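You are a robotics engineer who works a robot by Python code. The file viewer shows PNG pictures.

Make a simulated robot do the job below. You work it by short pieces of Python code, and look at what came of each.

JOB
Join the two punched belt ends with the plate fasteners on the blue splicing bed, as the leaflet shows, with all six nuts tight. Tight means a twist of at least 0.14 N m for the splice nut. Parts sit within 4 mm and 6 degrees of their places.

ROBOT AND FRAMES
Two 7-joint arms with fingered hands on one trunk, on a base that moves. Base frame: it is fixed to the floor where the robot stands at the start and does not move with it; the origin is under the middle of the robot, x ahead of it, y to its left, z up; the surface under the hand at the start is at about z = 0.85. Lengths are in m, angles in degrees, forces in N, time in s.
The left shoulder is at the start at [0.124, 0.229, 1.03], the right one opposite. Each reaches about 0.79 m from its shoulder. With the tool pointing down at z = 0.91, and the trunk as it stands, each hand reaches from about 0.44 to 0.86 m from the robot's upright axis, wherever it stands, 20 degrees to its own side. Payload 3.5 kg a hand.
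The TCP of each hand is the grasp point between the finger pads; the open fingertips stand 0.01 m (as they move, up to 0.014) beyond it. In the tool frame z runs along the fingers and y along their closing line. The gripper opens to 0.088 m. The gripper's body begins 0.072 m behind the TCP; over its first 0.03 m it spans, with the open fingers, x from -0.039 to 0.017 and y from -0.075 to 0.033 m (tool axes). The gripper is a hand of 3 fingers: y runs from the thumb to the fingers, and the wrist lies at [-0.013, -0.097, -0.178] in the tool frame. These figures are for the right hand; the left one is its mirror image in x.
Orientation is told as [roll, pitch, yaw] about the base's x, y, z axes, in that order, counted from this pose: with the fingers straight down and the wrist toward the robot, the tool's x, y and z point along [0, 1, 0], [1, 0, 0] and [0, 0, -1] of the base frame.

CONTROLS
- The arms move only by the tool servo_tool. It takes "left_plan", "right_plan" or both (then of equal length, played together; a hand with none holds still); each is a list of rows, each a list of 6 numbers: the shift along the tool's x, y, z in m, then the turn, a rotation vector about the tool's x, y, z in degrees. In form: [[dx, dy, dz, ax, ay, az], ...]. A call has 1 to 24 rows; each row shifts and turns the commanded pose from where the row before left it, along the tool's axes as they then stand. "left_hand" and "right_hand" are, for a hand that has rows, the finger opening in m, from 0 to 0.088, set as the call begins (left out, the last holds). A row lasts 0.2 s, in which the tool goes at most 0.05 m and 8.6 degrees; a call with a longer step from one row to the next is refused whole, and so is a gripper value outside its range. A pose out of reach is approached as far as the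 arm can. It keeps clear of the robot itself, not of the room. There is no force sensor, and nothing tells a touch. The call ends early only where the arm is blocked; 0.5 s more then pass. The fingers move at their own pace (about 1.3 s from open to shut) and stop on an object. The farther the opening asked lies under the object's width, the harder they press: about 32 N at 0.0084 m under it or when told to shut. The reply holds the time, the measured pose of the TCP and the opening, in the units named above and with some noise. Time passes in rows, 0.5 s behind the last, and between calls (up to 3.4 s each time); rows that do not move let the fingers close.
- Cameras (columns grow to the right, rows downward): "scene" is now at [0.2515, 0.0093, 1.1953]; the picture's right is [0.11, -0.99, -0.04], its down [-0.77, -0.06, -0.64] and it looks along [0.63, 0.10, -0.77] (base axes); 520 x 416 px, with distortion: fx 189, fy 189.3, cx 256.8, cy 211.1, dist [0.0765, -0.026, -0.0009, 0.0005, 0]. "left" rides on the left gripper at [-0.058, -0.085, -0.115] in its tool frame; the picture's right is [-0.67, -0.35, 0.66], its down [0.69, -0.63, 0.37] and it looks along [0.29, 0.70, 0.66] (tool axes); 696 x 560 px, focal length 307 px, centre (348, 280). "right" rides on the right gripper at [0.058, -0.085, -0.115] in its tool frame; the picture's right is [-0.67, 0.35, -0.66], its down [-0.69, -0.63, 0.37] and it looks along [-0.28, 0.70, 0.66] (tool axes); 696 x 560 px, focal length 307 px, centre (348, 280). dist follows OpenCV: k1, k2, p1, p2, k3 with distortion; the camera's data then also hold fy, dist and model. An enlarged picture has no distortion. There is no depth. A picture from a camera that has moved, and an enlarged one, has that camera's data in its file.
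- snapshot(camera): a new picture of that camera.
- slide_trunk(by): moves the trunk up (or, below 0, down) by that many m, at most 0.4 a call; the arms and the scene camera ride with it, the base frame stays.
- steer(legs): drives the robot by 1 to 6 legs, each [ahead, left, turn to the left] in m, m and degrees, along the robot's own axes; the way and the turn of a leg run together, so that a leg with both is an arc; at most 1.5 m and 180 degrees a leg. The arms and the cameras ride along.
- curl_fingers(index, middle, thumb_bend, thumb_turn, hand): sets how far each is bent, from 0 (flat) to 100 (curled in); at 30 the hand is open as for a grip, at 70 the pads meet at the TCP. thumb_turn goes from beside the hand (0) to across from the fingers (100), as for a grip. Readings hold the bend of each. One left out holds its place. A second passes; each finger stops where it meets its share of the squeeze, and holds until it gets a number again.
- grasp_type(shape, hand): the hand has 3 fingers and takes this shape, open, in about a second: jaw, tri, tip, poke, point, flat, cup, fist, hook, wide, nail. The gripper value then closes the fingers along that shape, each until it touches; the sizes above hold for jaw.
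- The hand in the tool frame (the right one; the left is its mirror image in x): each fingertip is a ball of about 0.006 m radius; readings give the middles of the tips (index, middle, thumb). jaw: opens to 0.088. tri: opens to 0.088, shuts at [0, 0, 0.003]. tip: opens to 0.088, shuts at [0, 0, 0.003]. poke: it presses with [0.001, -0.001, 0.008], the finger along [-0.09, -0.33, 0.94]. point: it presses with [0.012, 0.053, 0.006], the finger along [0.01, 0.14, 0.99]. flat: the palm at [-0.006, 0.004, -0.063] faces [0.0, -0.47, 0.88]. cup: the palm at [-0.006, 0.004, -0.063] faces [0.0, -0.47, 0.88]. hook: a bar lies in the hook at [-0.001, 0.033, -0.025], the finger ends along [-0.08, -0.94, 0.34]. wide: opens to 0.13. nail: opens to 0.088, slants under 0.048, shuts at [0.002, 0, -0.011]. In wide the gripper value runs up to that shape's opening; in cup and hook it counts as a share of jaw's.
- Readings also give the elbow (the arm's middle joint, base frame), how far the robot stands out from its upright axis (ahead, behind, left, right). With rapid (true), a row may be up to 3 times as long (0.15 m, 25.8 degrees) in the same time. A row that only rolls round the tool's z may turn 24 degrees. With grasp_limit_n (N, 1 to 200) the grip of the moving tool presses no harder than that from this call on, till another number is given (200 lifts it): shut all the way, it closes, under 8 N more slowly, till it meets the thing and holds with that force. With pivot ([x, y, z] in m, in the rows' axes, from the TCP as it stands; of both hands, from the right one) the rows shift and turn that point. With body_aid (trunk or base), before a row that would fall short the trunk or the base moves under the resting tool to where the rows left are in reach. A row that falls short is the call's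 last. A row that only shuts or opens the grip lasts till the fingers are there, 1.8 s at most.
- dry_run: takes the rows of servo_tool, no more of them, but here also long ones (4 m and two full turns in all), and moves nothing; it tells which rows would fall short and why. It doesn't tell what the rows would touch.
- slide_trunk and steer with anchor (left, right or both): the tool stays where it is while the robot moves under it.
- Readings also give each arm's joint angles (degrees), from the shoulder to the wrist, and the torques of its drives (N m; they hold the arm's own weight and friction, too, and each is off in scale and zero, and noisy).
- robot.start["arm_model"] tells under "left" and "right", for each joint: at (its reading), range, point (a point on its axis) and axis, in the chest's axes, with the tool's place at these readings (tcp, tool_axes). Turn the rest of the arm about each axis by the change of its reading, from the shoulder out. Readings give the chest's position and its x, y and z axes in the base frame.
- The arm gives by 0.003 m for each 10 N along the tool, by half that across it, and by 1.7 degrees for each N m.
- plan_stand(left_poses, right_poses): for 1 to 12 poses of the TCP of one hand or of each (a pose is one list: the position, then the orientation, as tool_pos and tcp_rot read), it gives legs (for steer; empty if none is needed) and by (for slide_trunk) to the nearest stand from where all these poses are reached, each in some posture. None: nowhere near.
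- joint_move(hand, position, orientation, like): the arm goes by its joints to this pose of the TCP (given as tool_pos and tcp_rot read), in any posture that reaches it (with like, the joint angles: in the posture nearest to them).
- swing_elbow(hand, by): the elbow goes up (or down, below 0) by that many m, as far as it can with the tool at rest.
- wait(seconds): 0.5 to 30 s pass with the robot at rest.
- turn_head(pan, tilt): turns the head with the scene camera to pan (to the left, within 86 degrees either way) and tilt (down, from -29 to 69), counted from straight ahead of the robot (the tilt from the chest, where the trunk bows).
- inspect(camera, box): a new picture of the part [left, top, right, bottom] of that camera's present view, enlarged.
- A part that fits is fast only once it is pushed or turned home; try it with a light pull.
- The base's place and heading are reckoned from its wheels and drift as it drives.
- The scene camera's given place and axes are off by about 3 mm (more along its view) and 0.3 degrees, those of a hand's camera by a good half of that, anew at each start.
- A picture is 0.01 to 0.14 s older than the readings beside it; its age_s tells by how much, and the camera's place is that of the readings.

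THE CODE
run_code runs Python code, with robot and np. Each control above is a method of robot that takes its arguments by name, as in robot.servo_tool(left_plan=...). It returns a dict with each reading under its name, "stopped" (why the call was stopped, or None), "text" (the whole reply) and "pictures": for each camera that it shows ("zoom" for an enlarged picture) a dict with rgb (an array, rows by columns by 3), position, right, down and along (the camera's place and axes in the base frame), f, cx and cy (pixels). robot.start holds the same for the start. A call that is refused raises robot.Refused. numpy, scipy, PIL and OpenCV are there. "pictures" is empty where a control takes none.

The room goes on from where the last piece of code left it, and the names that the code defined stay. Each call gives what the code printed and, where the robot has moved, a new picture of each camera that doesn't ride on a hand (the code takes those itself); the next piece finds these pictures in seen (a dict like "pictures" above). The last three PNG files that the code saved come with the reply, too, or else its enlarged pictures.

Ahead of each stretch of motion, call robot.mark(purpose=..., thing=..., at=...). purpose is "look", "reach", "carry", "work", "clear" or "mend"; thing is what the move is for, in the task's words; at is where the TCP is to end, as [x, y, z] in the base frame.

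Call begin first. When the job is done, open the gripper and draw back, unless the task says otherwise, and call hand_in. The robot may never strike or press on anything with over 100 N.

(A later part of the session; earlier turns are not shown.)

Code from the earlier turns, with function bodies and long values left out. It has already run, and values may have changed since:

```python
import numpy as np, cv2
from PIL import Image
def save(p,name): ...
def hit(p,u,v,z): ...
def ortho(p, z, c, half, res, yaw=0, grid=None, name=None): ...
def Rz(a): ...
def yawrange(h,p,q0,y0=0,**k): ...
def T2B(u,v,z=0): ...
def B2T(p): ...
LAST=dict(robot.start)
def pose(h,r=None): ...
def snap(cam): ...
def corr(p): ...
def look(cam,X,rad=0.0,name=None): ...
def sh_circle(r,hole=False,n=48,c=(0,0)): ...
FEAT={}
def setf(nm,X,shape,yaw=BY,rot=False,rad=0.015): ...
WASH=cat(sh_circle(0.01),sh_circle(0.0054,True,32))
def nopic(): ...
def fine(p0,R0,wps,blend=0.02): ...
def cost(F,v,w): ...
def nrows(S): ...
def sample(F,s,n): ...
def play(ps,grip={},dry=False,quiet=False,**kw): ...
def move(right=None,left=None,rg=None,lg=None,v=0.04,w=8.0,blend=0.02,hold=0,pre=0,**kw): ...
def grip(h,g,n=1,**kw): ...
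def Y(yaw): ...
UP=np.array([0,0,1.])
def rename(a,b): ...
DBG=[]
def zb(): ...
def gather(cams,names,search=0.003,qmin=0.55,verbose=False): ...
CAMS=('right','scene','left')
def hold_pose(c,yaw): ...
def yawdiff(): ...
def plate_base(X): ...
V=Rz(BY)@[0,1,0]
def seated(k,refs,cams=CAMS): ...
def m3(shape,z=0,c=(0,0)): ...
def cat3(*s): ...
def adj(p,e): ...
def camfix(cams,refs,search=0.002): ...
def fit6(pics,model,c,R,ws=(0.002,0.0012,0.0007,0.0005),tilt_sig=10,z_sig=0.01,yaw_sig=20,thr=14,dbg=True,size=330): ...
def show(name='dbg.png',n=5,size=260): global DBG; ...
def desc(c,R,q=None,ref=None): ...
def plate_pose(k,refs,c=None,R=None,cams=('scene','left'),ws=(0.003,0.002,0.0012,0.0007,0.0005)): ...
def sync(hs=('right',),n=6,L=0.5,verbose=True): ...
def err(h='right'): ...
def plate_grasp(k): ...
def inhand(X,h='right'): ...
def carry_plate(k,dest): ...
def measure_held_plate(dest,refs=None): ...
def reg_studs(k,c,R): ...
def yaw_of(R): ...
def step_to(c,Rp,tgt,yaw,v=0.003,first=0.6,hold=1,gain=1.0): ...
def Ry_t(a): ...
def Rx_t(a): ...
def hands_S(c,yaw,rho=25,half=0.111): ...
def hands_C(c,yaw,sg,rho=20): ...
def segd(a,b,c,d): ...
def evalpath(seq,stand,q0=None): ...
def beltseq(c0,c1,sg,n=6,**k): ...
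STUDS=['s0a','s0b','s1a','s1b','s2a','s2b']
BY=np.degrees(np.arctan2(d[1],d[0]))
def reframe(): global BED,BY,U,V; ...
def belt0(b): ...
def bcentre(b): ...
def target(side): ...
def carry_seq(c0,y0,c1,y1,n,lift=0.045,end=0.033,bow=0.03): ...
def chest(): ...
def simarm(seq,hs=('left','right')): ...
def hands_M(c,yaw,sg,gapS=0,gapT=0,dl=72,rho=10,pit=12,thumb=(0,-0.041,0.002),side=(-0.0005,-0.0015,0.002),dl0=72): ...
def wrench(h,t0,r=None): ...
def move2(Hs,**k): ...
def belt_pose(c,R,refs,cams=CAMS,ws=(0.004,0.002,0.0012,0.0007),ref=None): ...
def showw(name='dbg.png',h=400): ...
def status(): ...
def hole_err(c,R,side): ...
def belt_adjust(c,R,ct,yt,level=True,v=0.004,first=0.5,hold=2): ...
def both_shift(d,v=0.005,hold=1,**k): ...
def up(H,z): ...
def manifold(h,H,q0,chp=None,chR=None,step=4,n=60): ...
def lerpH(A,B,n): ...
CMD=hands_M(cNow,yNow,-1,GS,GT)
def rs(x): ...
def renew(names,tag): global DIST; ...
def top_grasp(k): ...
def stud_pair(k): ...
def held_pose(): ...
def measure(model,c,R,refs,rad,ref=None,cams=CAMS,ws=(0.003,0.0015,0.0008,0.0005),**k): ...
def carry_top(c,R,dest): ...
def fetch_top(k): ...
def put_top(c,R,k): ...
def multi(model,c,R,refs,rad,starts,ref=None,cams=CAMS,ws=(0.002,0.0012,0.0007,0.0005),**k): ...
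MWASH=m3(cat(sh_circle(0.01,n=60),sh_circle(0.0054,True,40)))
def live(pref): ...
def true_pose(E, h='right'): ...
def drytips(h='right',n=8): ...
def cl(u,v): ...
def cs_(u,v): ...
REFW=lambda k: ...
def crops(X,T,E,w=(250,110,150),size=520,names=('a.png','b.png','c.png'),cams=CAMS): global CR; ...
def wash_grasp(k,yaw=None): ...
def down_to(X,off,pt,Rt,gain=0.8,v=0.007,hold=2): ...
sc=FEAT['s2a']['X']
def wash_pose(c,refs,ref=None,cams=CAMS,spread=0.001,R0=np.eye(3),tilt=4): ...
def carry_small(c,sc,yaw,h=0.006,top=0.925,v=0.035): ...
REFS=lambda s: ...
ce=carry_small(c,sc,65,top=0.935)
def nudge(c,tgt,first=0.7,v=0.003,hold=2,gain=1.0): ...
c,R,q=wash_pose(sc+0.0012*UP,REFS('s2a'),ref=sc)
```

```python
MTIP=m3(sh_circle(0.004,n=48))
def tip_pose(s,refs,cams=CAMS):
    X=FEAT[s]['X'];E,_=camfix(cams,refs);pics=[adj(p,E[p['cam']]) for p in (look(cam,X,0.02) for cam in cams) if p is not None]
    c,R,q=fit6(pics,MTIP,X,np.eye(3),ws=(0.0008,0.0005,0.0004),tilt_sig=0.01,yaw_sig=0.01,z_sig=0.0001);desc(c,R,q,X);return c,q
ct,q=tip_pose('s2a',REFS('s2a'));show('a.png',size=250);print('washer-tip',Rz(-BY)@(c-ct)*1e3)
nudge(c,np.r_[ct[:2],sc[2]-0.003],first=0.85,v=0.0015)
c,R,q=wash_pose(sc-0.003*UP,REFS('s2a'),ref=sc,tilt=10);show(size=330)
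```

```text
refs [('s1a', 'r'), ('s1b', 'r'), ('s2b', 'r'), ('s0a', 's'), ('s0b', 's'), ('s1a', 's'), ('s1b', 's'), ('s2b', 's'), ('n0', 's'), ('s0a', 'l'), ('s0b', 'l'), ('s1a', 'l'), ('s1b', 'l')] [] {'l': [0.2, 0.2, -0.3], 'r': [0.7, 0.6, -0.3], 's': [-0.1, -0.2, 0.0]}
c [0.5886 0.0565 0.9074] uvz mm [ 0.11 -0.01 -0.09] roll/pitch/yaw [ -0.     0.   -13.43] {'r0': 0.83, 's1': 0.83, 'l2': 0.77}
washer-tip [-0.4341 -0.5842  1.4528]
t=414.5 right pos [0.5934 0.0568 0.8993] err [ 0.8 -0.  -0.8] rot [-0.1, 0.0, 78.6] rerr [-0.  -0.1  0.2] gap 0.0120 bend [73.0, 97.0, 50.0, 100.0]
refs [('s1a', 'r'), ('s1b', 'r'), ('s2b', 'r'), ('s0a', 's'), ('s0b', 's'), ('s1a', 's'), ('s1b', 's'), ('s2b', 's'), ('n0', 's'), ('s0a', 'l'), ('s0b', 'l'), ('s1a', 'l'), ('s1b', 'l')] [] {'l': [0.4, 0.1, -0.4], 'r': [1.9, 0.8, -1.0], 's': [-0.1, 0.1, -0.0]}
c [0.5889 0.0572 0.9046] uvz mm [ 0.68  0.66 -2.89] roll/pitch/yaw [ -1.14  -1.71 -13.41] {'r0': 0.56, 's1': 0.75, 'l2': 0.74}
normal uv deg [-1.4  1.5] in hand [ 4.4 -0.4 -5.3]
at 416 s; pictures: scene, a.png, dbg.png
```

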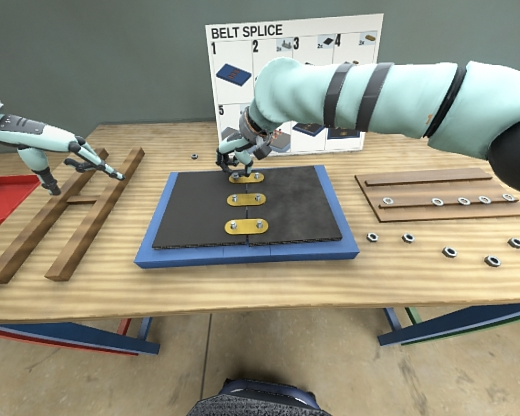

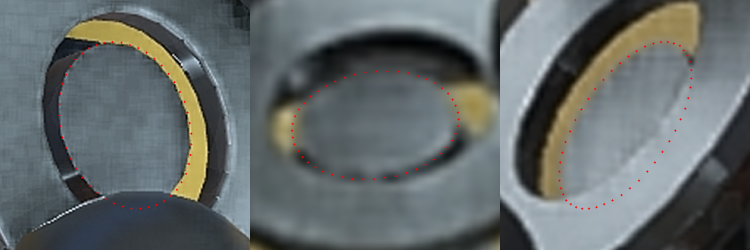

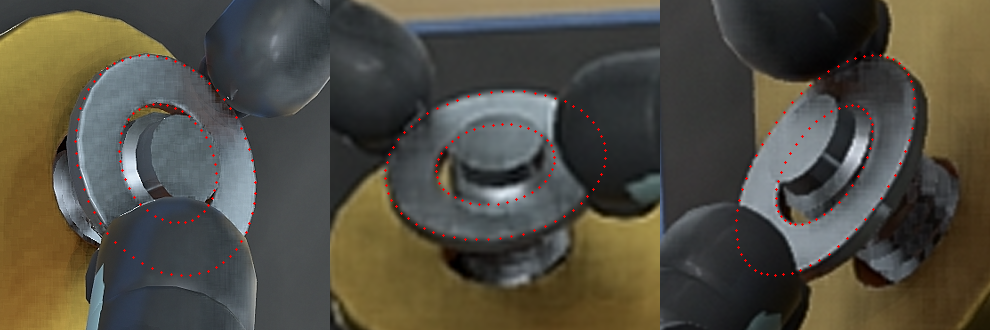

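```python
nudge(c,sc-0.008*UP,first=0.7,v=0.003,hold=1,gain=0.7)
robot.mark(purpose='clear',thing='washer 1',at=(CMD['right'][0]+0.03*UP).tolist())
grip('right',0.030)
c,R,q=wash_pose(sc-0.0096*UP,REFS('s2a'),ref=sc);show(size=330)
```

```text
t=419.1 right pos [0.5917 0.0574 0.8945] err [-0.5  1.2 -0.5] rot [-0.1, 0.0, 78.6] rerr [-0.  -0.1  0.2] gap 0.0120 bend [73.0, 97.0, 50.0, 100.0]
t=420.3 right pos [0.5917 0.0573 0.8945] err [-0.5  1.1 -0.5] rot [-0.1, 0.0, 78.6] rerr [-0.  -0.1  0.2] gap 0.0306 bend [67.0, 93.0, 48.0, 100.0]
refs [('s1a', 'r'), ('s1b', 'r'), ('s2b', 'r'), ('s0a', 's'), ('s0b', 's'), ('s1a', 's'), ('s1b', 's'), ('s2b', 's'), ('n0', 's'), ('s0a', 'l'), ('s0b', 'l'), ('s1a', 'l'), ('s1b', 'l')] [('s2b', 'scene', 0.29)] {'l': [0.3, 0.2, -0.4], 'r': [0.7, -0.2, -0.2], 's': [-0.2, 0.2, -0.2]}
c [0.5882 0.057  0.8973] uvz mm [ -0.07   0.61 -10.19] roll/pitch/yaw [  0.05   1.12 -13.43] {'r0': 0.69, 's1': 0.9, 'l2': 0.97}
normal uv deg [ 1.1 -0.3] in hand [ 3.3 -1.  -2.8]
at 422 s; pictures: scene, dbg.png
```

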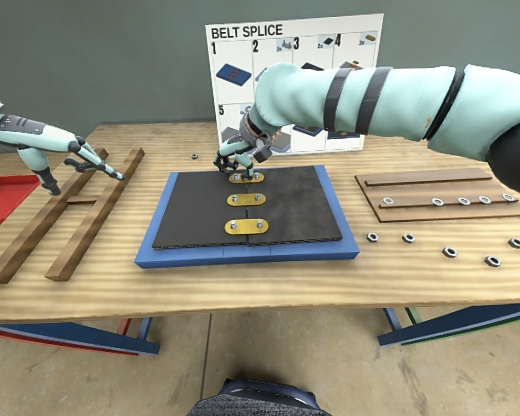

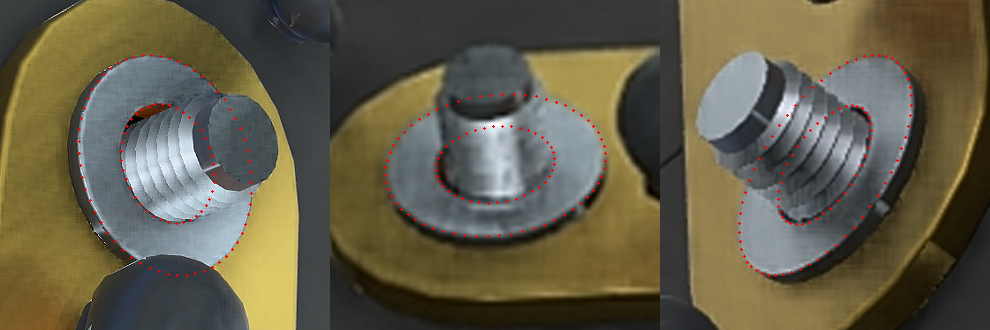

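```python
WOFF=np.array([0.0022,0.0007,-0.0071]);NW=[1]
def fetch_washer(k,yaw=90):
    nm='w%d'%k;g,Rg=wash_grasp(k,BY+yaw);p,R=CMD['right'];NW[0]+=1
    robot.mark(purpose='reach',thing='washer %d'%NW[0],at=g.tolist())
    move(right=[(np.r_[p[:2],0.928],R),(np.r_[g[:2],0.915],Rg),(g+0.014*UP,Rg)],v=0.04,w=7,blend=0.02,hold=2)
    E,o=camfix(CAMS,live('wn')+['s0a','s2b']);pt,Rt=true_pose(E);ob=[x for x in o if x[0]==nm]
    assert any(x[1]['cam']=='right' for x in ob),'washer not seen'
    xr=[x[2] for x in ob if x[1]['cam']=='right'][0];p_,R_=pose('right');ih=R_.T@(xr-p_);print('washer in hand',Rt.T@(FEAT[nm]['X']-pt)*1e3,ih*1e3)
    down_to(FEAT[nm]['X'],WOFF,pt,Rt)
    E,o=camfix(CAMS,live('wn')+['s0a','s2b']);pt,Rt=true_pose(E);ih=Rt.T@(FEAT[nm]['X']-pt);print('washer in hand',ih*1e3,LAST['right_fingertips'])
    if abs(ih[0]-WOFF[0])>0.0013 or abs(ih[1]-WOFF[1])>0.002 or ih[2]>-0.0061:
        p,R=CMD['right'];d=Rt@(ih-WOFF);d[2]=min(d[2],0) if ih[2]>-0.0061 else 0
        move(right=[(p+d,R)],v=0.002,hold=2)
        E,o=camfix(CAMS,live('wn')+['s0a','s2b']);pt,Rt=true_pose(E);ih=Rt.T@(FEAT[nm]['X']-pt);print('again',ih*1e3)
    grip('right',0.0,grasp_limit_n=5);print(LAST['right_fingertips'])
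    c,R,q=wash_pose(FEAT[nm]['X'],REFW(k),ref=FEAT[nm]['X']);show('a.png',size=250)
    assert R[2,2]>0.99 and sum(q.values())>1.1
    FEAT[nm]['gone']=True;return c
def bring(c,s,yaw=65,thing='washer'):
    sc=FEAT[s]['X'];robot.mark(purpose='carry',thing=thing,at=(sc-0.012*UP).tolist())
    p,R=pose('right');off=R.T@(c-p);R2=Y(BY+yaw);g2=sc+0.0065*UP-R2@off;p0,R0=CMD['right'];z=0.935-(c[2]-p[2])
    lift=[(p0+dz*UP,R0) for dz in (0.004,0.012,0.020)]
    F=fine(*lift[-1],[(np.r_[p0[:2],z],R0),(np.r_[g2[:2],z],R2),(g2,R2)],0.02);S=cost(F,0.035,7);ps=lift+sample(F,S,nrows(S[-1]));ps+=[ps[-1]]*2
    play({'right':ps});p,R=pose('right');return p+R@off
c=fetch_washer(0,88)
ce=bring(c,'s2b',thing='washer 2');c,R,q=wash_pose(ce,REFS('s2b'),ref=FEAT['s2b']['X'],spread=0.0013);show(size=330)
```

```text
t=426.1 right pos [ 0.6085 -0.2911  0.865 ] err [-0.  -0.4 -1.5] rot [-0.1, -0.1, 101.5] rerr [ 0.1 -0.1  0.1] gap 0.0307 bend [67.0, 93.0, 48.0, 100.0]
refs [('w0', 'r'), ('w2', 'r'), ('n0', 'r'), ('w0', 's'), ('w2', 's'), ('w3', 's'), ('w4', 's'), ('w5', 's'), ('n0', 's'), ('n1', 's'), ('n2', 's'), ('n3', 's'), ('s0a', 's'), ('s2b', 's'), ('w0', 'l'), ('w2', 'l'), ('w3', 'l'), ('w4', 'l'), ('n1', 'l'), ('s0a', 'l'), ('s2b', 'l')] [('w0', 'right', 0.27), ('s2b', 'scene', 0.33)] {'l': [0.6, -0.9, -0.8], 'r': [2.2, -0.5, 1.4], 's': [0.1, -0.0, -0.2]}
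washer in hand [3.8752 1.8206 6.8046] [4.445  1.1583 5.3717]
t=431.0 right pos [ 0.6065 -0.2896  0.8541] err [-0.5  0.5  1.5] rot [-0.1, -0.1, 101.5] rerr [ 0.1 -0.1  0.1] gap 0.0299 bend [67.0, 93.0, 49.0, 100.0]
refs [('w0', 'r'), ('n0', 'r'), ('w0', 's'), ('w2', 's'), ('w3', 's'), ('w4', 's'), ('w5', 's'), ('n0', 's'), ('n1', 's'), ('n2', 's'), ('n3', 's'), ('s0a', 's'), ('s2b', 's'), ('w2', 'l'), ('w3', 'l'), ('w4', 'l'), ('n1', 'l'), ('s0a', 'l'), ('s2b', 'l')] [('s2b', 'scene', 0.35)] {'l': [0.5, -0.9, -0.9], 'r': [1.6, 1.2, 0.3], 's': [0.0, -0.2, -0.1]}
washer in hand [ 2.4417 -1.6893 -5.0688] [[0.0006, 0.0211, -0.0111], [-0.0075, -0.0033, -0.0391], [0.001, -0.0225, -0.0109]]
t=435.4 right pos [ 0.6055 -0.2897  0.8537] err [-1.8  2.7  3.1] rot [-0.2, -0.2, 101.5] rerr [ 0.2 -0.2  0.1] gap 0.0313 bend [65.0, 93.0, 48.0, 100.0]
refs [('w0', 'r'), ('n0', 'r'), ('s0a', 'r'), ('w0', 's'), ('w2', 's'), ('w3', 's'), ('w4', 's'), ('w5', 's'), ('n0', 's'), ('n1', 's'), ('n2', 's'), ('n3', 's'), ('s0a', 's'), ('s2b', 's'), ('w2', 'l'), ('w3', 'l'), ('w4', 'l'), ('w5', 'l'), ('n1', 'l'), ('s0a', 'l'), ('s2b', 'l')] [('s2b', 'scene', 0.34)] {'l': [0.3, -0.1, -0.9], 'r': [0.7, 0.4, -0.8], 's': [0.2, -0.1, -0.1]}
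again [ 0.4161 -1.1963 -6.5349]
t=439.6 right pos [ 0.6055 -0.2897  0.8535] err [-1.8  2.7  2.9] rot [-0.1, -0.1, 101.5] rerr [ 0.1 -0.1  0.1] gap 0.0162 bend [73.0, 93.0, 50.0, 100.0]
[[0.0021, 0.0119, -0.0107], [-0.0075, -0.0033, -0.0391], [0.0006, -0.0155, -0.011]]
refs [('n0', 'r'), ('w2', 's'), ('w3', 's'), ('w4', 's'), ('w5', 's'), ('n0', 's'), ('n1', 's'), ('n2', 's'), ('n3', 's'), ('w2', 'l'), ('w3', 'l'), ('w4', 'l'), ('w5', 'l'), ('n1', 'l')] [] {'l': [0.1, 0.2, -0.8], 'r': [1.8, 0.6, 0.0], 's': [-0.1, -0.0, -0.1]}
c [ 0.6066 -0.2906  0.8592] uvz mm [ 0.29 -0.17 -0.41] roll/pitch/yaw [  0.39   1.04 -13.42] {'r0': 0.6, 's1': 0.71, 'l2': 0.58}
normal uv deg [ 0.9 -0.6] in hand [-0.9 -1.  -5.7]
t=446.3 right pos [0.5986 0.0087 0.908 ] err [-0.2 -0.2 -0.3] rot [-0.1, -0.1, 78.4] rerr [ 0.1 -0.1 -0. ] gap 0.0000 bend [76.0, 100.0, 54.0, 100.0]
refs [('s1a', 'r'), ('s1b', 'r'), ('s2a', 'r'), ('s0a', 's'), ('s0b', 's'), ('s1a', 's'), ('s1b', 's'), ('s2a', 's'), ('n0', 's'), ('s0a', 'l'), ('s0b', 'l'), ('s1a', 'l'), ('s1b', 'l'), ('s2a', 'l')] [] {'l': [0.5, -0.8, -0.4], 'r': [2.2, -0.1, -1.0], 's': [0.1, 0.4, -0.2]}
c [0.5996 0.0076 0.9151] uvz mm [ 0.15 -0.13  7.56] roll/pitch/yaw [ -2.5    4.77 -13.55] {'r0': 0.17, 's1': 0.43, 'l2': 0.47}
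normal uv deg [5.2 1.3] in hand [-1.2 -0.9 -7.1]
at 448 s; pictures: scene, a.png, dbg.png
```

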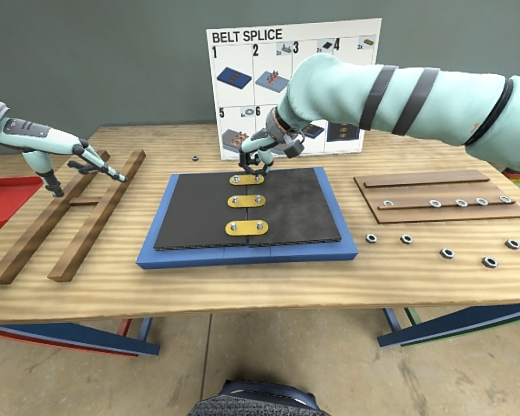

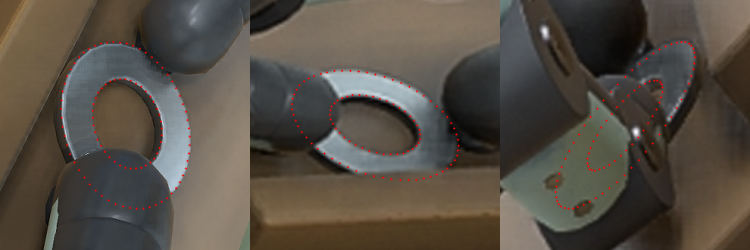

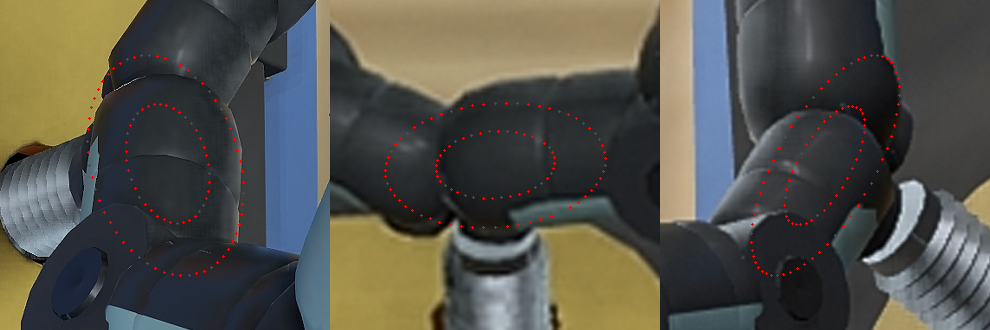

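```python
FULL={};FEAT['w0']['gone']=False
p=look('scene',FEAT['w0']['X'],0.06,'a.png')
o,fs=gather(('scene','left'),['w0'],0.008,0.5,True);DBG.clear()
for n,p_,x in o:print((B2T(x)*1e3).round(1))
p=look('scene',FEAT['w2']['X'],0.14);ortho(p,0.8667,T2B(-0.01,-0.43),(0.035,0.16),0.0003,BY,0.01,'b.png');
```

```text
('scene', 'w0') [ 0.6024 -0.2934  0.8596] yaw 12.80 g 0.00 q 0.69 rms 0.09
('left', 'w0') [ 0.6023 -0.293   0.8596] yaw 12.80 g 0.00 q 0.70 rms 0.11
[   3.2 -319.2]
[   3.2 -318.8]
at 451 s; pictures: a.png, b.png
```

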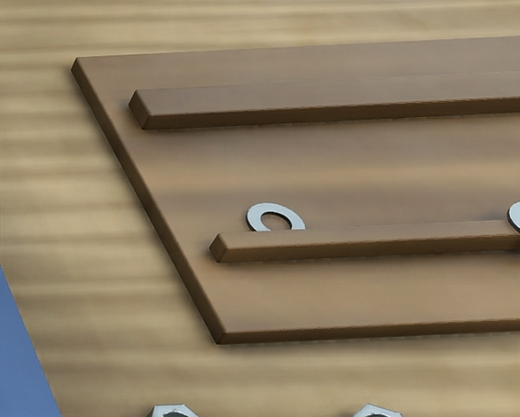

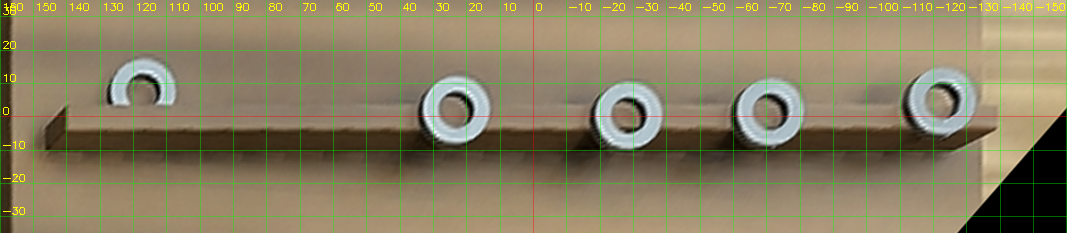

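```python
import inspect as _ins
FULL={}
ps=snap('scene');pl=snap('left');pr=snap('right')
im=np.zeros((560,520+696,3),np.uint8);im[:416,:520]=ps['rgb'];im[:,520:]=pl['rgb']
Image.fromarray(im).save('a.png')
Image.fromarray(pr['rgb']).save('b.png')
```

```text
at 453 s; pictures: a.png, b.png
```

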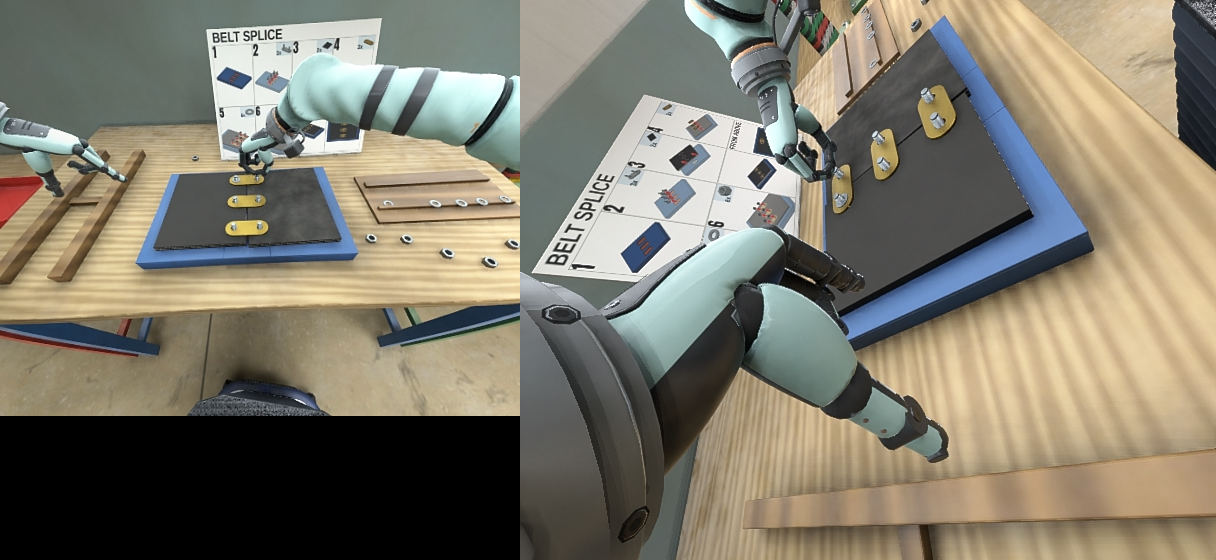

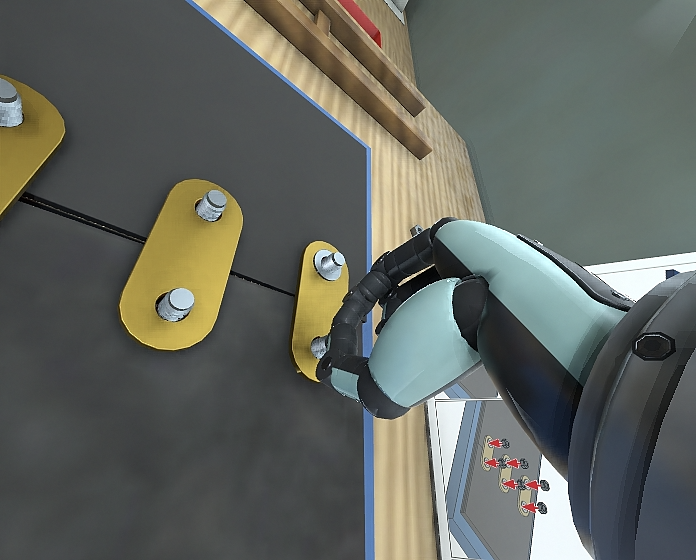

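```python
p=look('scene',T2B(-0.005,-0.36,0.86),0.06);save(p,'a.png')
p=look('scene',T2B(-0.005,-0.50,0.86),0.06);save(p,'b.png')
```

```text
at 455 s; pictures: a.png, b.png
```

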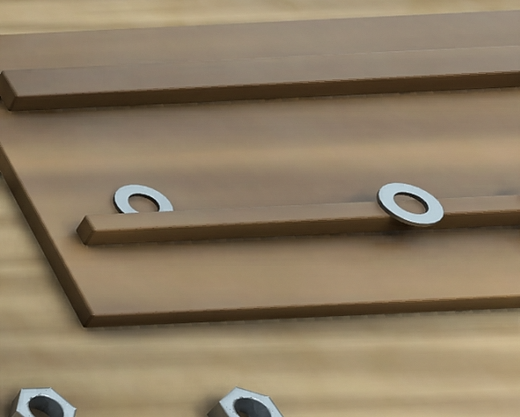

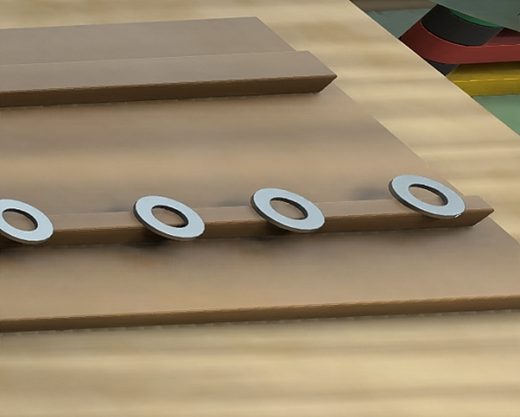

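```python
rename('w0','o_w0');FEAT['o_w0']['gone']=True
setf('w0',[0.6024,-0.2932,0.8596],WASH,rad=FEAT['w2']['rad']);FEAT['w0']['gone']=True
for k in (2,3,4,5):
    g,Rg=wash_grasp(k,BY+90)
    chp,chR=chest()
    print(k,g,yawrange('right',g,np.array(LAST['right_joint angles']),BY+65,chp,chR))
g,Rg=wash_grasp(2,BY+90);p,R=CMD['right']
move(right=[(np.r_[p[:2],0.930],R),(np.r_[g[:2],0.920],Rg),(g+0.014*UP,Rg)],v=0.04,w=7,blend=0.02,hold=2,dry=True)
nopic()
```

```text
Traceback (most recent call last):
  File "code126", line 7, in <module>
    print(k,g,yawrange('right',g,np.array(LAST['right_joint angles']),BY+65,chp,chR))
              ~~~~~~~~^^^^^^^^^^^^^^^^^^^^^^^^^^^^^^^^^^^^^^^^^^^^^^^^^^^^^^^^^^^^^^
TypeError: yawrange() takes from 3 to 4 positional arguments but 6 were given
at 455 s; pictures: none, as the robot has not moved
```

```python
g,Rg=wash_grasp(2,BY+90);p,R=CMD['right']
move(right=[(np.r_[p[:2],0.930],R),(np.r_[g[:2],0.920],Rg),(g+0.014*UP,Rg)],v=0.04,w=7,blend=0.02,hold=2,dry=True)
nopic()
```

```text
DRY 15 every row is in reach
right fingertips at the last pose, as now bent (base frame): [[0.607, -0.377, 0.885], [0.62, -0.38, 0.923], [0.612, -0.385, 0.887]]
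at 457 s; pictures: scene, none.png
```

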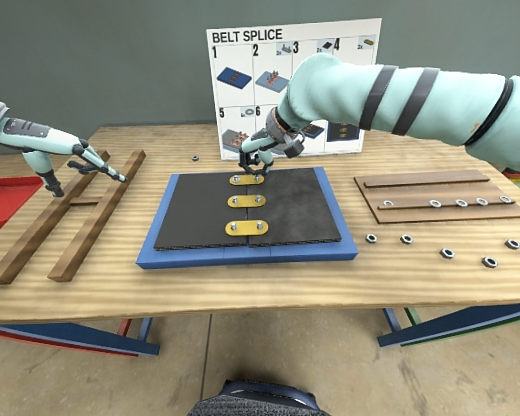

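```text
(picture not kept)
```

```python
k=2;nm='w2'
g,Rg=wash_grasp(2,BY+90);p,R=CMD['right']
robot.mark(purpose='reach',thing='washer 2',at=g.tolist())
move(right=[(np.r_[p[:2],0.932],R),(np.r_[g[:2],0.922],Rg),(g+0.014*UP,Rg)],rg=0.030,v=0.04,w=7,blend=0.02,hold=2)
E,o=camfix(CAMS,live('wn')+['s0a','s2b']);pt,Rt=true_pose(E);ob=[x for x in o if x[0]==nm]
print('washer in hand',Rt.T@(FEAT[nm]['X']-pt)*1e3,[(x[1]['cam'],inhand(x[2])) for x in ob])
print(LAST['right_fingertips'])
p=adj(look('right',FEAT[nm]['X'],0.035),E['right'])
ortho(p,0.8667,FEAT[nm]['X'][:2],(0.025,0.04),0.0001,BY,0.005,'a.png')
save(p,'b.png')
print(B2T(FEAT[nm]['X']))
```

```text
t=461.2 right pos [ 0.6117 -0.3784  0.8748] err [-0.3  1.3 -0.7] rot [-0.2, -0.2, 103.3] rerr [ 0.2 -0.1 -0.1] gap 0.0292 bend [66.0, 93.0, 49.0, 100.0]
refs [('w2', 'r'), ('w3', 'r'), ('n0', 'r'), ('n1', 'r'), ('n2', 'r'), ('w2', 's'), ('w3', 's'), ('w4', 's'), ('w5', 's'), ('n0', 's'), ('n1', 's'), ('n2', 's'), ('n3', 's'), ('s0a', 's'), ('s2b', 's'), ('w2', 'l'), ('w3', 'l'), ('n1', 'l'), ('s0a', 'l'), ('s2b', 'l')] [('s2b', 'scene', 0.37)] {'l': [1.4, -0.2, -0.2], 'r': [0.9, 2.1, 0.2], 's': [-0.0, -0.1, -0.2]}
washer in hand [ 3.9606 -2.449   6.5202] [('right', array([ 4.1, -2.8,  6.1])), ('scene', array([ 2.3, -0.7,  6.2])), ('left', array([3.8, 0.8, 6.2]))]
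[[0.0007, 0.0207, -0.0102], [-0.0076, -0.0024, -0.0401], [0.0012, -0.0218, -0.0107]]
[-0.0097 -0.4047]
at 465 s; pictures: scene, a.png, b.png
```

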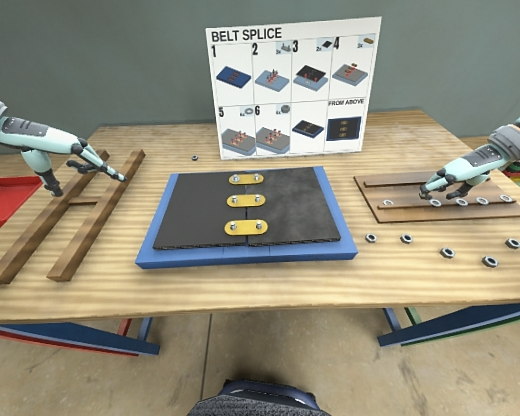

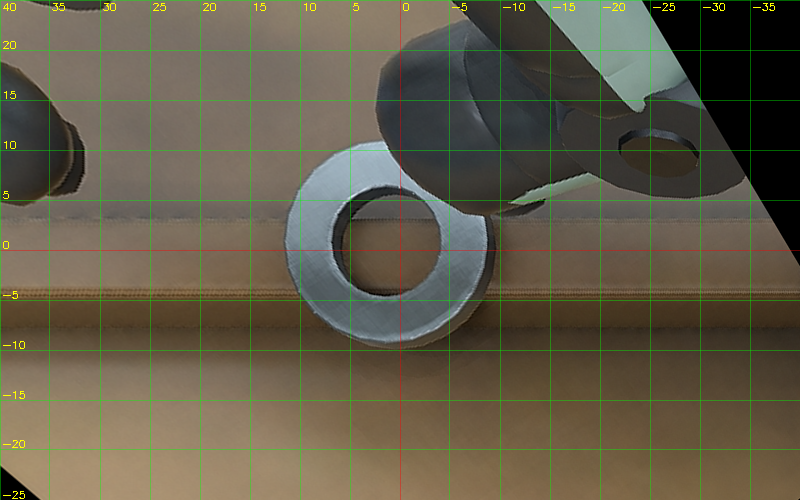

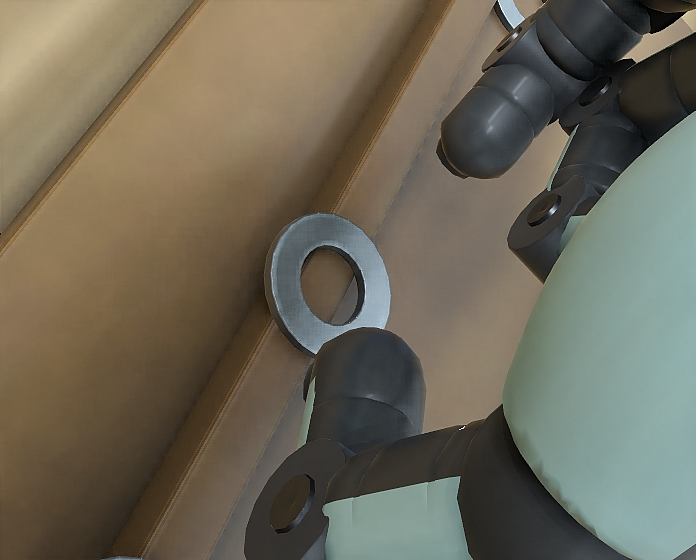

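```python
down_to(FEAT[nm]['X'],WOFF,pt,Rt)
E,o=camfix(CAMS,live('wn')+['s0a','s2b']);pt,Rt=true_pose(E);ih=Rt.T@(FEAT[nm]['X']-pt);print('washer in hand',ih*1e3,LAST['right_fingertips'],[(x[1]['cam'],inhand(x[2])) for x in o if x[0]==nm])
ims=[look(c,FEAT[nm]['X'],0.03)['rgb'] for c in CAMS]
Image.fromarray(np.hstack([cv2.resize(i,(450,360)) for i in ims])).save('a.png')
```

```text
t=467.9 right pos [ 0.6108 -0.381   0.8629] err [-0.5  1.4  1. ] rot [-0.2, -0.2, 103.3] rerr [ 0.2 -0.1 -0.1] gap 0.0296 bend [67.0, 93.0, 49.0, 100.0]
refs [('w2', 'r'), ('w3', 'r'), ('n0', 'r'), ('n1', 'r'), ('n2', 'r'), ('w2', 's'), ('w3', 's'), ('w4', 's'), ('w5', 's'), ('n0', 's'), ('n1', 's'), ('n2', 's'), ('n3', 's'), ('s0a', 's'), ('s2b', 's'), ('n1', 'l'), ('s0a', 'l'), ('s2b', 'l')] [('s2b', 'scene', 0.33)] {'l': [1.4, -0.3, 0.0], 'r': [1.1, 0.5, -0.4], 's': [-0.2, -0.0, -0.3]}
washer in hand [ 2.2591  1.5621 -5.9962] [[0.0015, 0.0212, -0.0114], [-0.0076, -0.0024, -0.0401], [0.0012, -0.0218, -0.0107]] [('right', array([ 2.2,  1.7, -5.7])), ('scene', array([ 0.8,  1.7, -5.7]))]
at 472 s; pictures: scene, a.png
```

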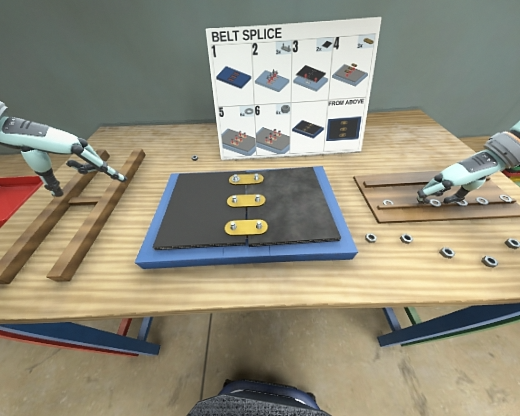

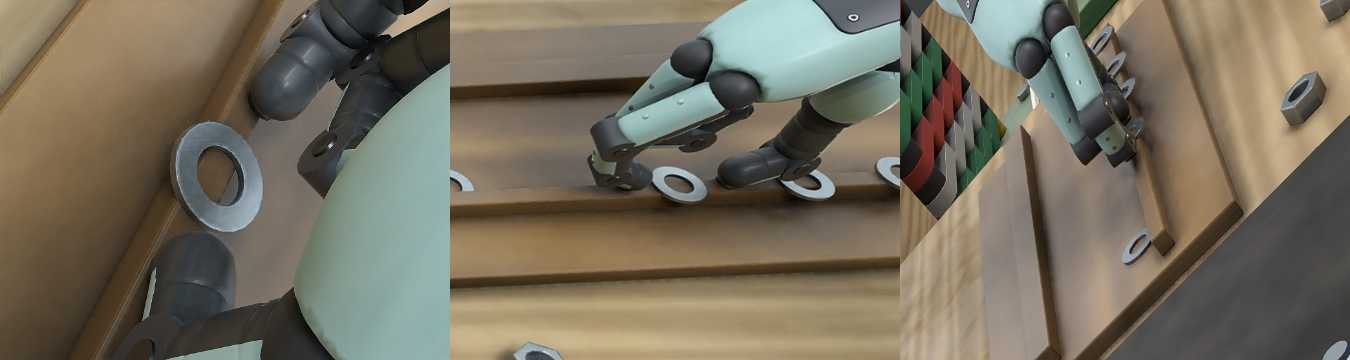

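```python
p=adj(look('scene',FEAT[nm]['X']-0.015*V,0.01),E['scene'])
Image.fromarray(cv2.resize(p['rgb'],None,fx=2,fy=2,interpolation=cv2.INTER_CUBIC)).save('a.png')
print(LAST['right_fingertips'],LAST['right_bend'],err('right'))
```

```text
[[0.0015, 0.0212, -0.0114], [-0.0076, -0.0024, -0.0401], [0.0012, -0.0218, -0.0107]] [67.0, 93.0, 49.0, 100.0] [-0.0005  0.0014  0.001 ]
at 474 s; pictures: a.png
```

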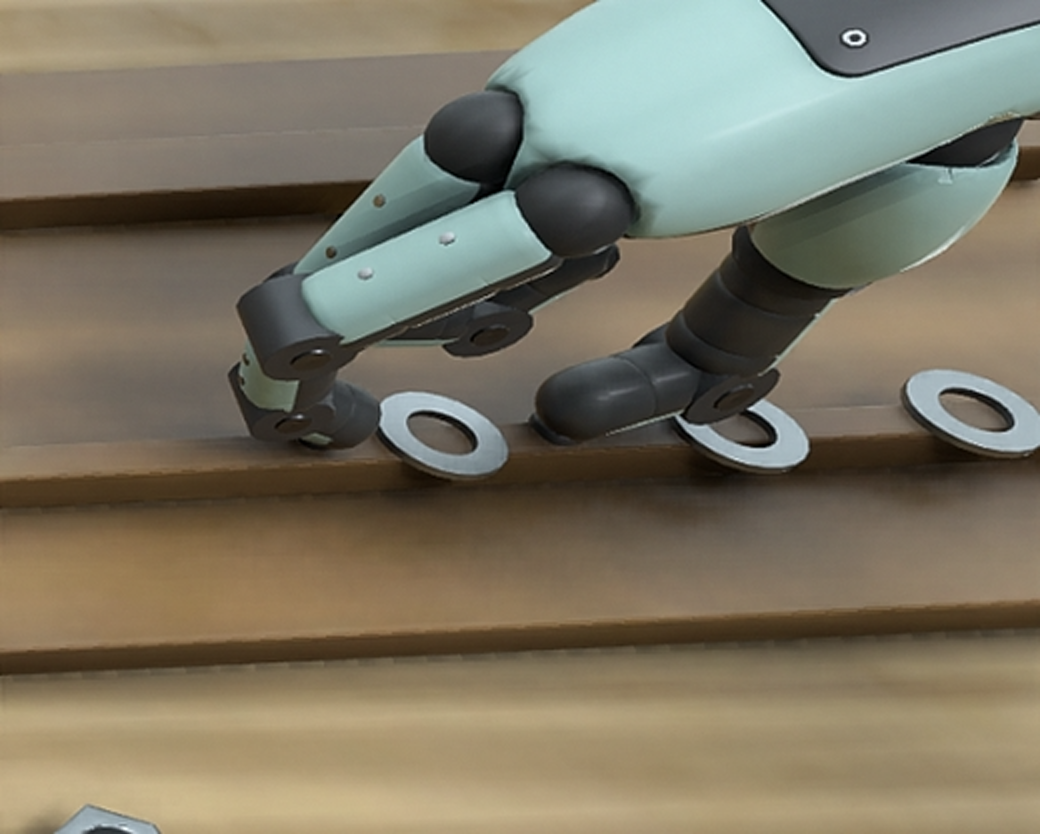

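```python
grip('right',0.0,grasp_limit_n=5);print(LAST['right_fingertips'])
c,R,q=wash_pose(FEAT[nm]['X'],REFW(k),ref=FEAT[nm]['X']);show('a.png',size=300)
```

```text
t=476.3 right pos [ 0.6109 -0.3807  0.863 ] err [-0.4  1.7  1.1] rot [-0.2, -0.2, 103.4] rerr [ 0.2 -0.1 -0. ] gap 0.0208 bend [72.0, 93.0, 50.0, 100.0]
[[0.002, 0.0135, -0.0105], [-0.0076, -0.0024, -0.0401], [0.0008, -0.0169, -0.0111]]
refs [('w3', 'r'), ('n0', 'r'), ('n1', 'r'), ('n2', 'r'), ('w3', 's'), ('w4', 's'), ('w5', 's'), ('n0', 's'), ('n1', 's'), ('n2', 's'), ('n3', 's'), ('n1', 'l')] [('n0', 'right', 0.31), ('n1', 'right', 0.61)] {'l': [0.4, 0.1, 0.0], 'r': [0.9, 0.9, 0.8], 's': [0.1, -0.0, -0.3]}
c [ 0.611  -0.3808  0.8677] uvz mm [ 0.95 -1.58 -0.92] roll/pitch/yaw [  1.27   0.16 -13.42] {'r0': 0.52, 's1': 0.59, 'l2': 0.55}
normal uv deg [-0.1 -1.3] in hand [-0.1 -0.1 -4.7]
at 479 s; pictures: scene, a.png
```

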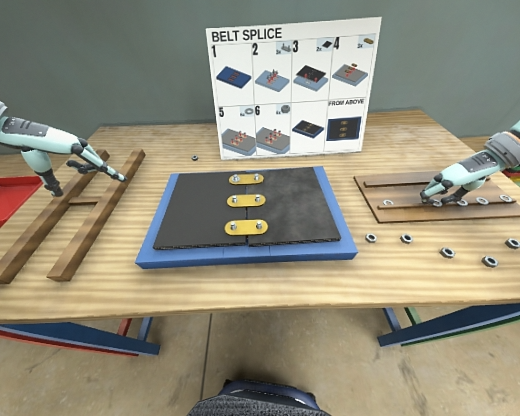

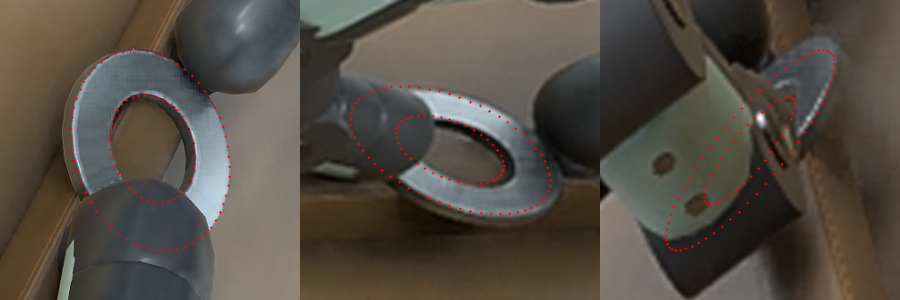

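```python
r=robot.snapshot(camera='right');print(r.keys());print(r['text'][:600])
FULL={}
c,R,q=wash_pose(c,REFW(k),ref=FEAT[nm]['X']);show('a.png',size=300)
```

```text
dict_keys(['stopped', 'text', 'taken', 'pictures'])
taken
refs [('w3', 'r'), ('n0', 'r'), ('n1', 'r'), ('n2', 'r'), ('w3', 's'), ('w4', 's'), ('w5', 's'), ('n0', 's'), ('n1', 's'), ('n2', 's'), ('n3', 's'), ('n1', 'l')] [] {'l': [0.4, 0.1, 0.0], 'r': [0.4, 1.4, -0.7], 's': [-0.0, -0.0, -0.1]}
c [ 0.61   -0.3812  0.8685] uvz mm [-0.16 -1.67 -0.13] roll/pitch/yaw [  0.74   0.38 -13.42] {'r0': 0.57, 's1': 0.7, 'l2': 0.57}
normal uv deg [ 0.2 -0.8] in hand [ 1.  -0.2 -5.5]
at 483 s; pictures: a.png
```

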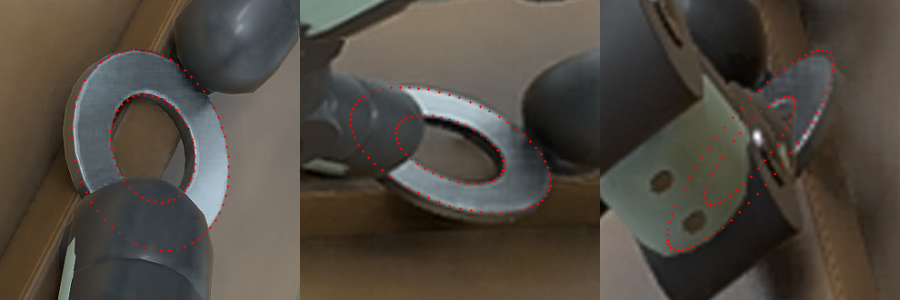

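```python
def lift(c,stud,thing,dzs=(0.003,0.010,0.018,0.026)):
    robot.mark(purpose='carry',thing=thing,at=(FEAT[stud]['X']-0.012*UP).tolist())
    p,R=pose('right');off=R.T@(c-p);p0,R0=CMD['right']
    play({'right':[(p0+dz*UP,R0) for dz in dzs]});p,R=pose('right');print(LAST['right_fingertips']);return p+R@off
def carry(c,s,yaw=65,h=0.0065,zc=0.935):
    sc=FEAT[s]['X'];p,R=pose('right');off=R.T@(c-p);R2=Y(BY+yaw);g2=sc+h*UP-R2@off;p0,R0=CMD['right'];z=zc-(c[2]-p[2])
    move(right=[(np.r_[p0[:2],z],R0),(np.r_[g2[:2],z],R2),(g2,R2)],v=0.035,w=7,blend=0.02,hold=2);p,R=pose('right');return p+R@off
FEAT['w2']['gone']=True
c=lift(c,'s2b','washer 2')
c,R,q=wash_pose(c,REFW(k),ref=c);show('a.png',size=300)
```

```text
t=484.5 right pos [ 0.611  -0.3812  0.8876] err [-0.3  1.2 -0.3] rot [-0.2, -0.1, 103.4] rerr [ 0.1 -0.2 -0. ] gap 0.0133 bend [73.0, 97.0, 50.0, 100.0]
[[0.0038, 0.0117, -0.0099], [-0.0065, -0.0027, -0.0452], [0.0021, -0.0157, -0.0109]]
refs [('w3', 'r'), ('n0', 'r'), ('n1', 'r'), ('n2', 'r'), ('w3', 's'), ('w4', 's'), ('w5', 's'), ('n0', 's'), ('n1', 's'), ('n2', 's'), ('n3', 's'), ('w3', 'l'), ('n1', 'l')] [] {'l': [0.9, 0.2, -0.3], 'r': [0.7, 1.7, 0.6], 's': [-0.1, -0.1, -0.1]}
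c [ 0.61   -0.3815  0.8918] uvz mm [-0.02  0.19 -1.3 ] roll/pitch/yaw [ -1.31   1.27 -13.44] {'r0': 0.53, 's1': 0.7, 'l2': 0.5}
normal uv deg [1.5 1. ] in hand [ 1.  -0.  -4.2]
at 487 s; pictures: scene, a.png
```

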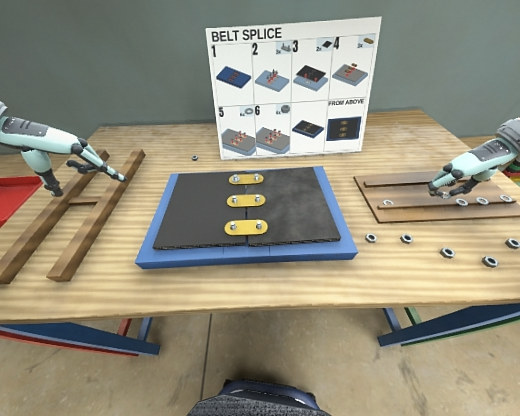

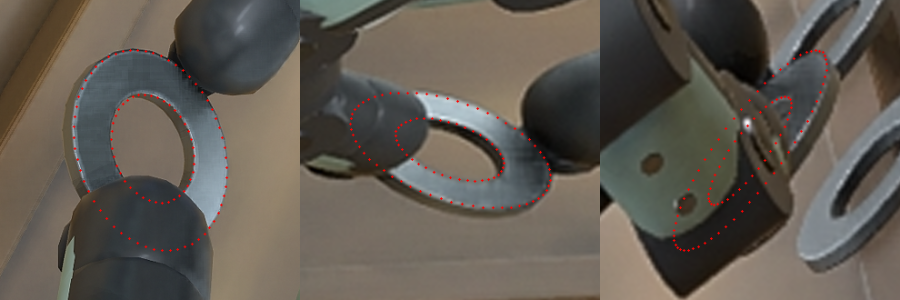

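```python
s='s2b'
ct,qt=tip_pose(s,REFS(s),cams=('scene','left'));DBG.clear()
c=carry(c,s)
c,R,q=wash_pose(c,REFS(s),ref=FEAT[s]['X']);ct,qt=tip_pose(s,REFS(s));show('a.png',n=3,size=300)
```

```text
refs [('s0a', 's'), ('s0b', 's'), ('s1a', 's'), ('s1b', 's'), ('s2a', 's'), ('n0', 's'), ('s0a', 'l'), ('s0b', 'l'), ('s1a', 'l'), ('s1b', 'l'), ('s2a', 'l')] [('s2a', 'scene', 0.27)] {'l': [1.3, -0.3, -0.1], 's': [-0.1, 0.4, -0.3]}
c [0.5993 0.008  0.9075] uvz mm [-0.05  0.36  0.05] roll/pitch/yaw [  0.     0.   -13.43] {'s0': 0.98, 'l1': 0.98}
t=495.3 right pos [0.6007 0.0081 0.9082] err [ 0.3  0.6 -1.6] rot [0.0, -0.1, 78.3] rerr [ 0.1 -0.  -0.1] gap 0.0000 bend [76.0, 100.0, 54.0, 100.0]
refs [('s1a', 'r'), ('s1b', 'r'), ('s2a', 'r'), ('s0a', 's'), ('s0b', 's'), ('s1a', 's'), ('s1b', 's'), ('s2a', 's'), ('n0', 's'), ('s0a', 'l'), ('s0b', 'l'), ('s1a', 'l'), ('s1b', 'l'), ('s2a', 'l')] [] {'l': [1.3, -0.3, 0.1], 'r': [1.4, 0.4, 0.3], 's': [-0.1, 0.4, -0.2]}
c [0.6011 0.0094 0.9116] uvz mm [2.03 1.27 4.08] roll/pitch/yaw [  1.1    1.98 -13.38] {'r0': 0.17, 's1': 0.4, 'l2': 0.29}
normal uv deg [ 1.7 -1.5] in hand [-0.1  1.3 -3.4]
refs [('s1a', 'r'), ('s1b', 'r'), ('s2a', 'r'), ('s0a', 's'), ('s0b', 's'), ('s1a', 's'), ('s1b', 's'), ('s2a', 's'), ('n0', 's'), ('s0a', 'l'), ('s0b', 'l'), ('s1a', 'l'), ('s1b', 'l'), ('s2a', 'l')] [] {'l': [1.3, -0.2, 0.2], 'r': [1.4, 0.4, 0.2], 's': [-0.1, 0.5, -0.2]}
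c [0.5994 0.0079 0.9075] uvz mm [ 0.08  0.25 -0.03] roll/pitch/yaw [ -0.     0.   -13.43] {'r0': 0.48, 's1': 0.85, 'l2': 1.0}
at 501 s; pictures: scene, a.png
```

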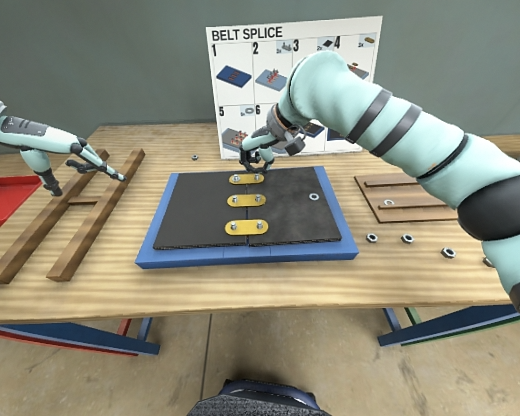

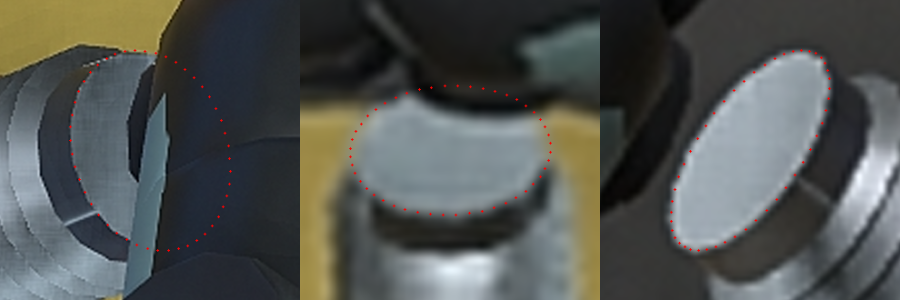

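```python
FULL={}
ps=corr(snap('scene'));Xw=hit(ps,314,197,0.894);print(Xw,B2T(Xw))
setf('wa',Xw,WASH,rad=FEAT['w3']['rad'])
o,fs=gather(CAMS,['wa'],0.004,verbose=True);DBG.clear()
p,R=pose('right');Xt=p+R@np.array([0.002,0,-0.008])
ims=[look(c,Xt,0.012)['rgb'] for c in CAMS]
g=lambda i:(255*(i/255.)**0.6).astype(np.uint8)
Image.fromarray(np.hstack([cv2.resize(g(i),(560,450),interpolation=cv2.INTER_CUBIC) for i in ims[:2]])).save('a.png')
Image.fromarray(g(ims[2])).save('b.png')
print(LAST['right_fingertips'],LAST['right_elbow'],LAST['right_joint angles'])
```

```text
[ 0.5602 -0.1259  0.894 ] [ 0.001  -0.1465]
('scene', 'wa') [ 0.5618 -0.1259  0.894 ] yaw 12.80 g 0.00 q 1.00 rms 0.09
('left', 'wa') [ 0.5588 -0.1226  0.894 ] yaw 12.80 g 0.00 q 0.76 rms 0.12
[[0.0029, 0.0015, -0.011], [-0.0071, -0.0021, -0.0476], [0.0025, -0.0058, -0.0118]] [0.4582, -0.333, 1.0074] [102.3, 32.5, -53.7, 75.5, 113.2, -83.8, 13.6]
at 504 s; pictures: a.png, b.png
```

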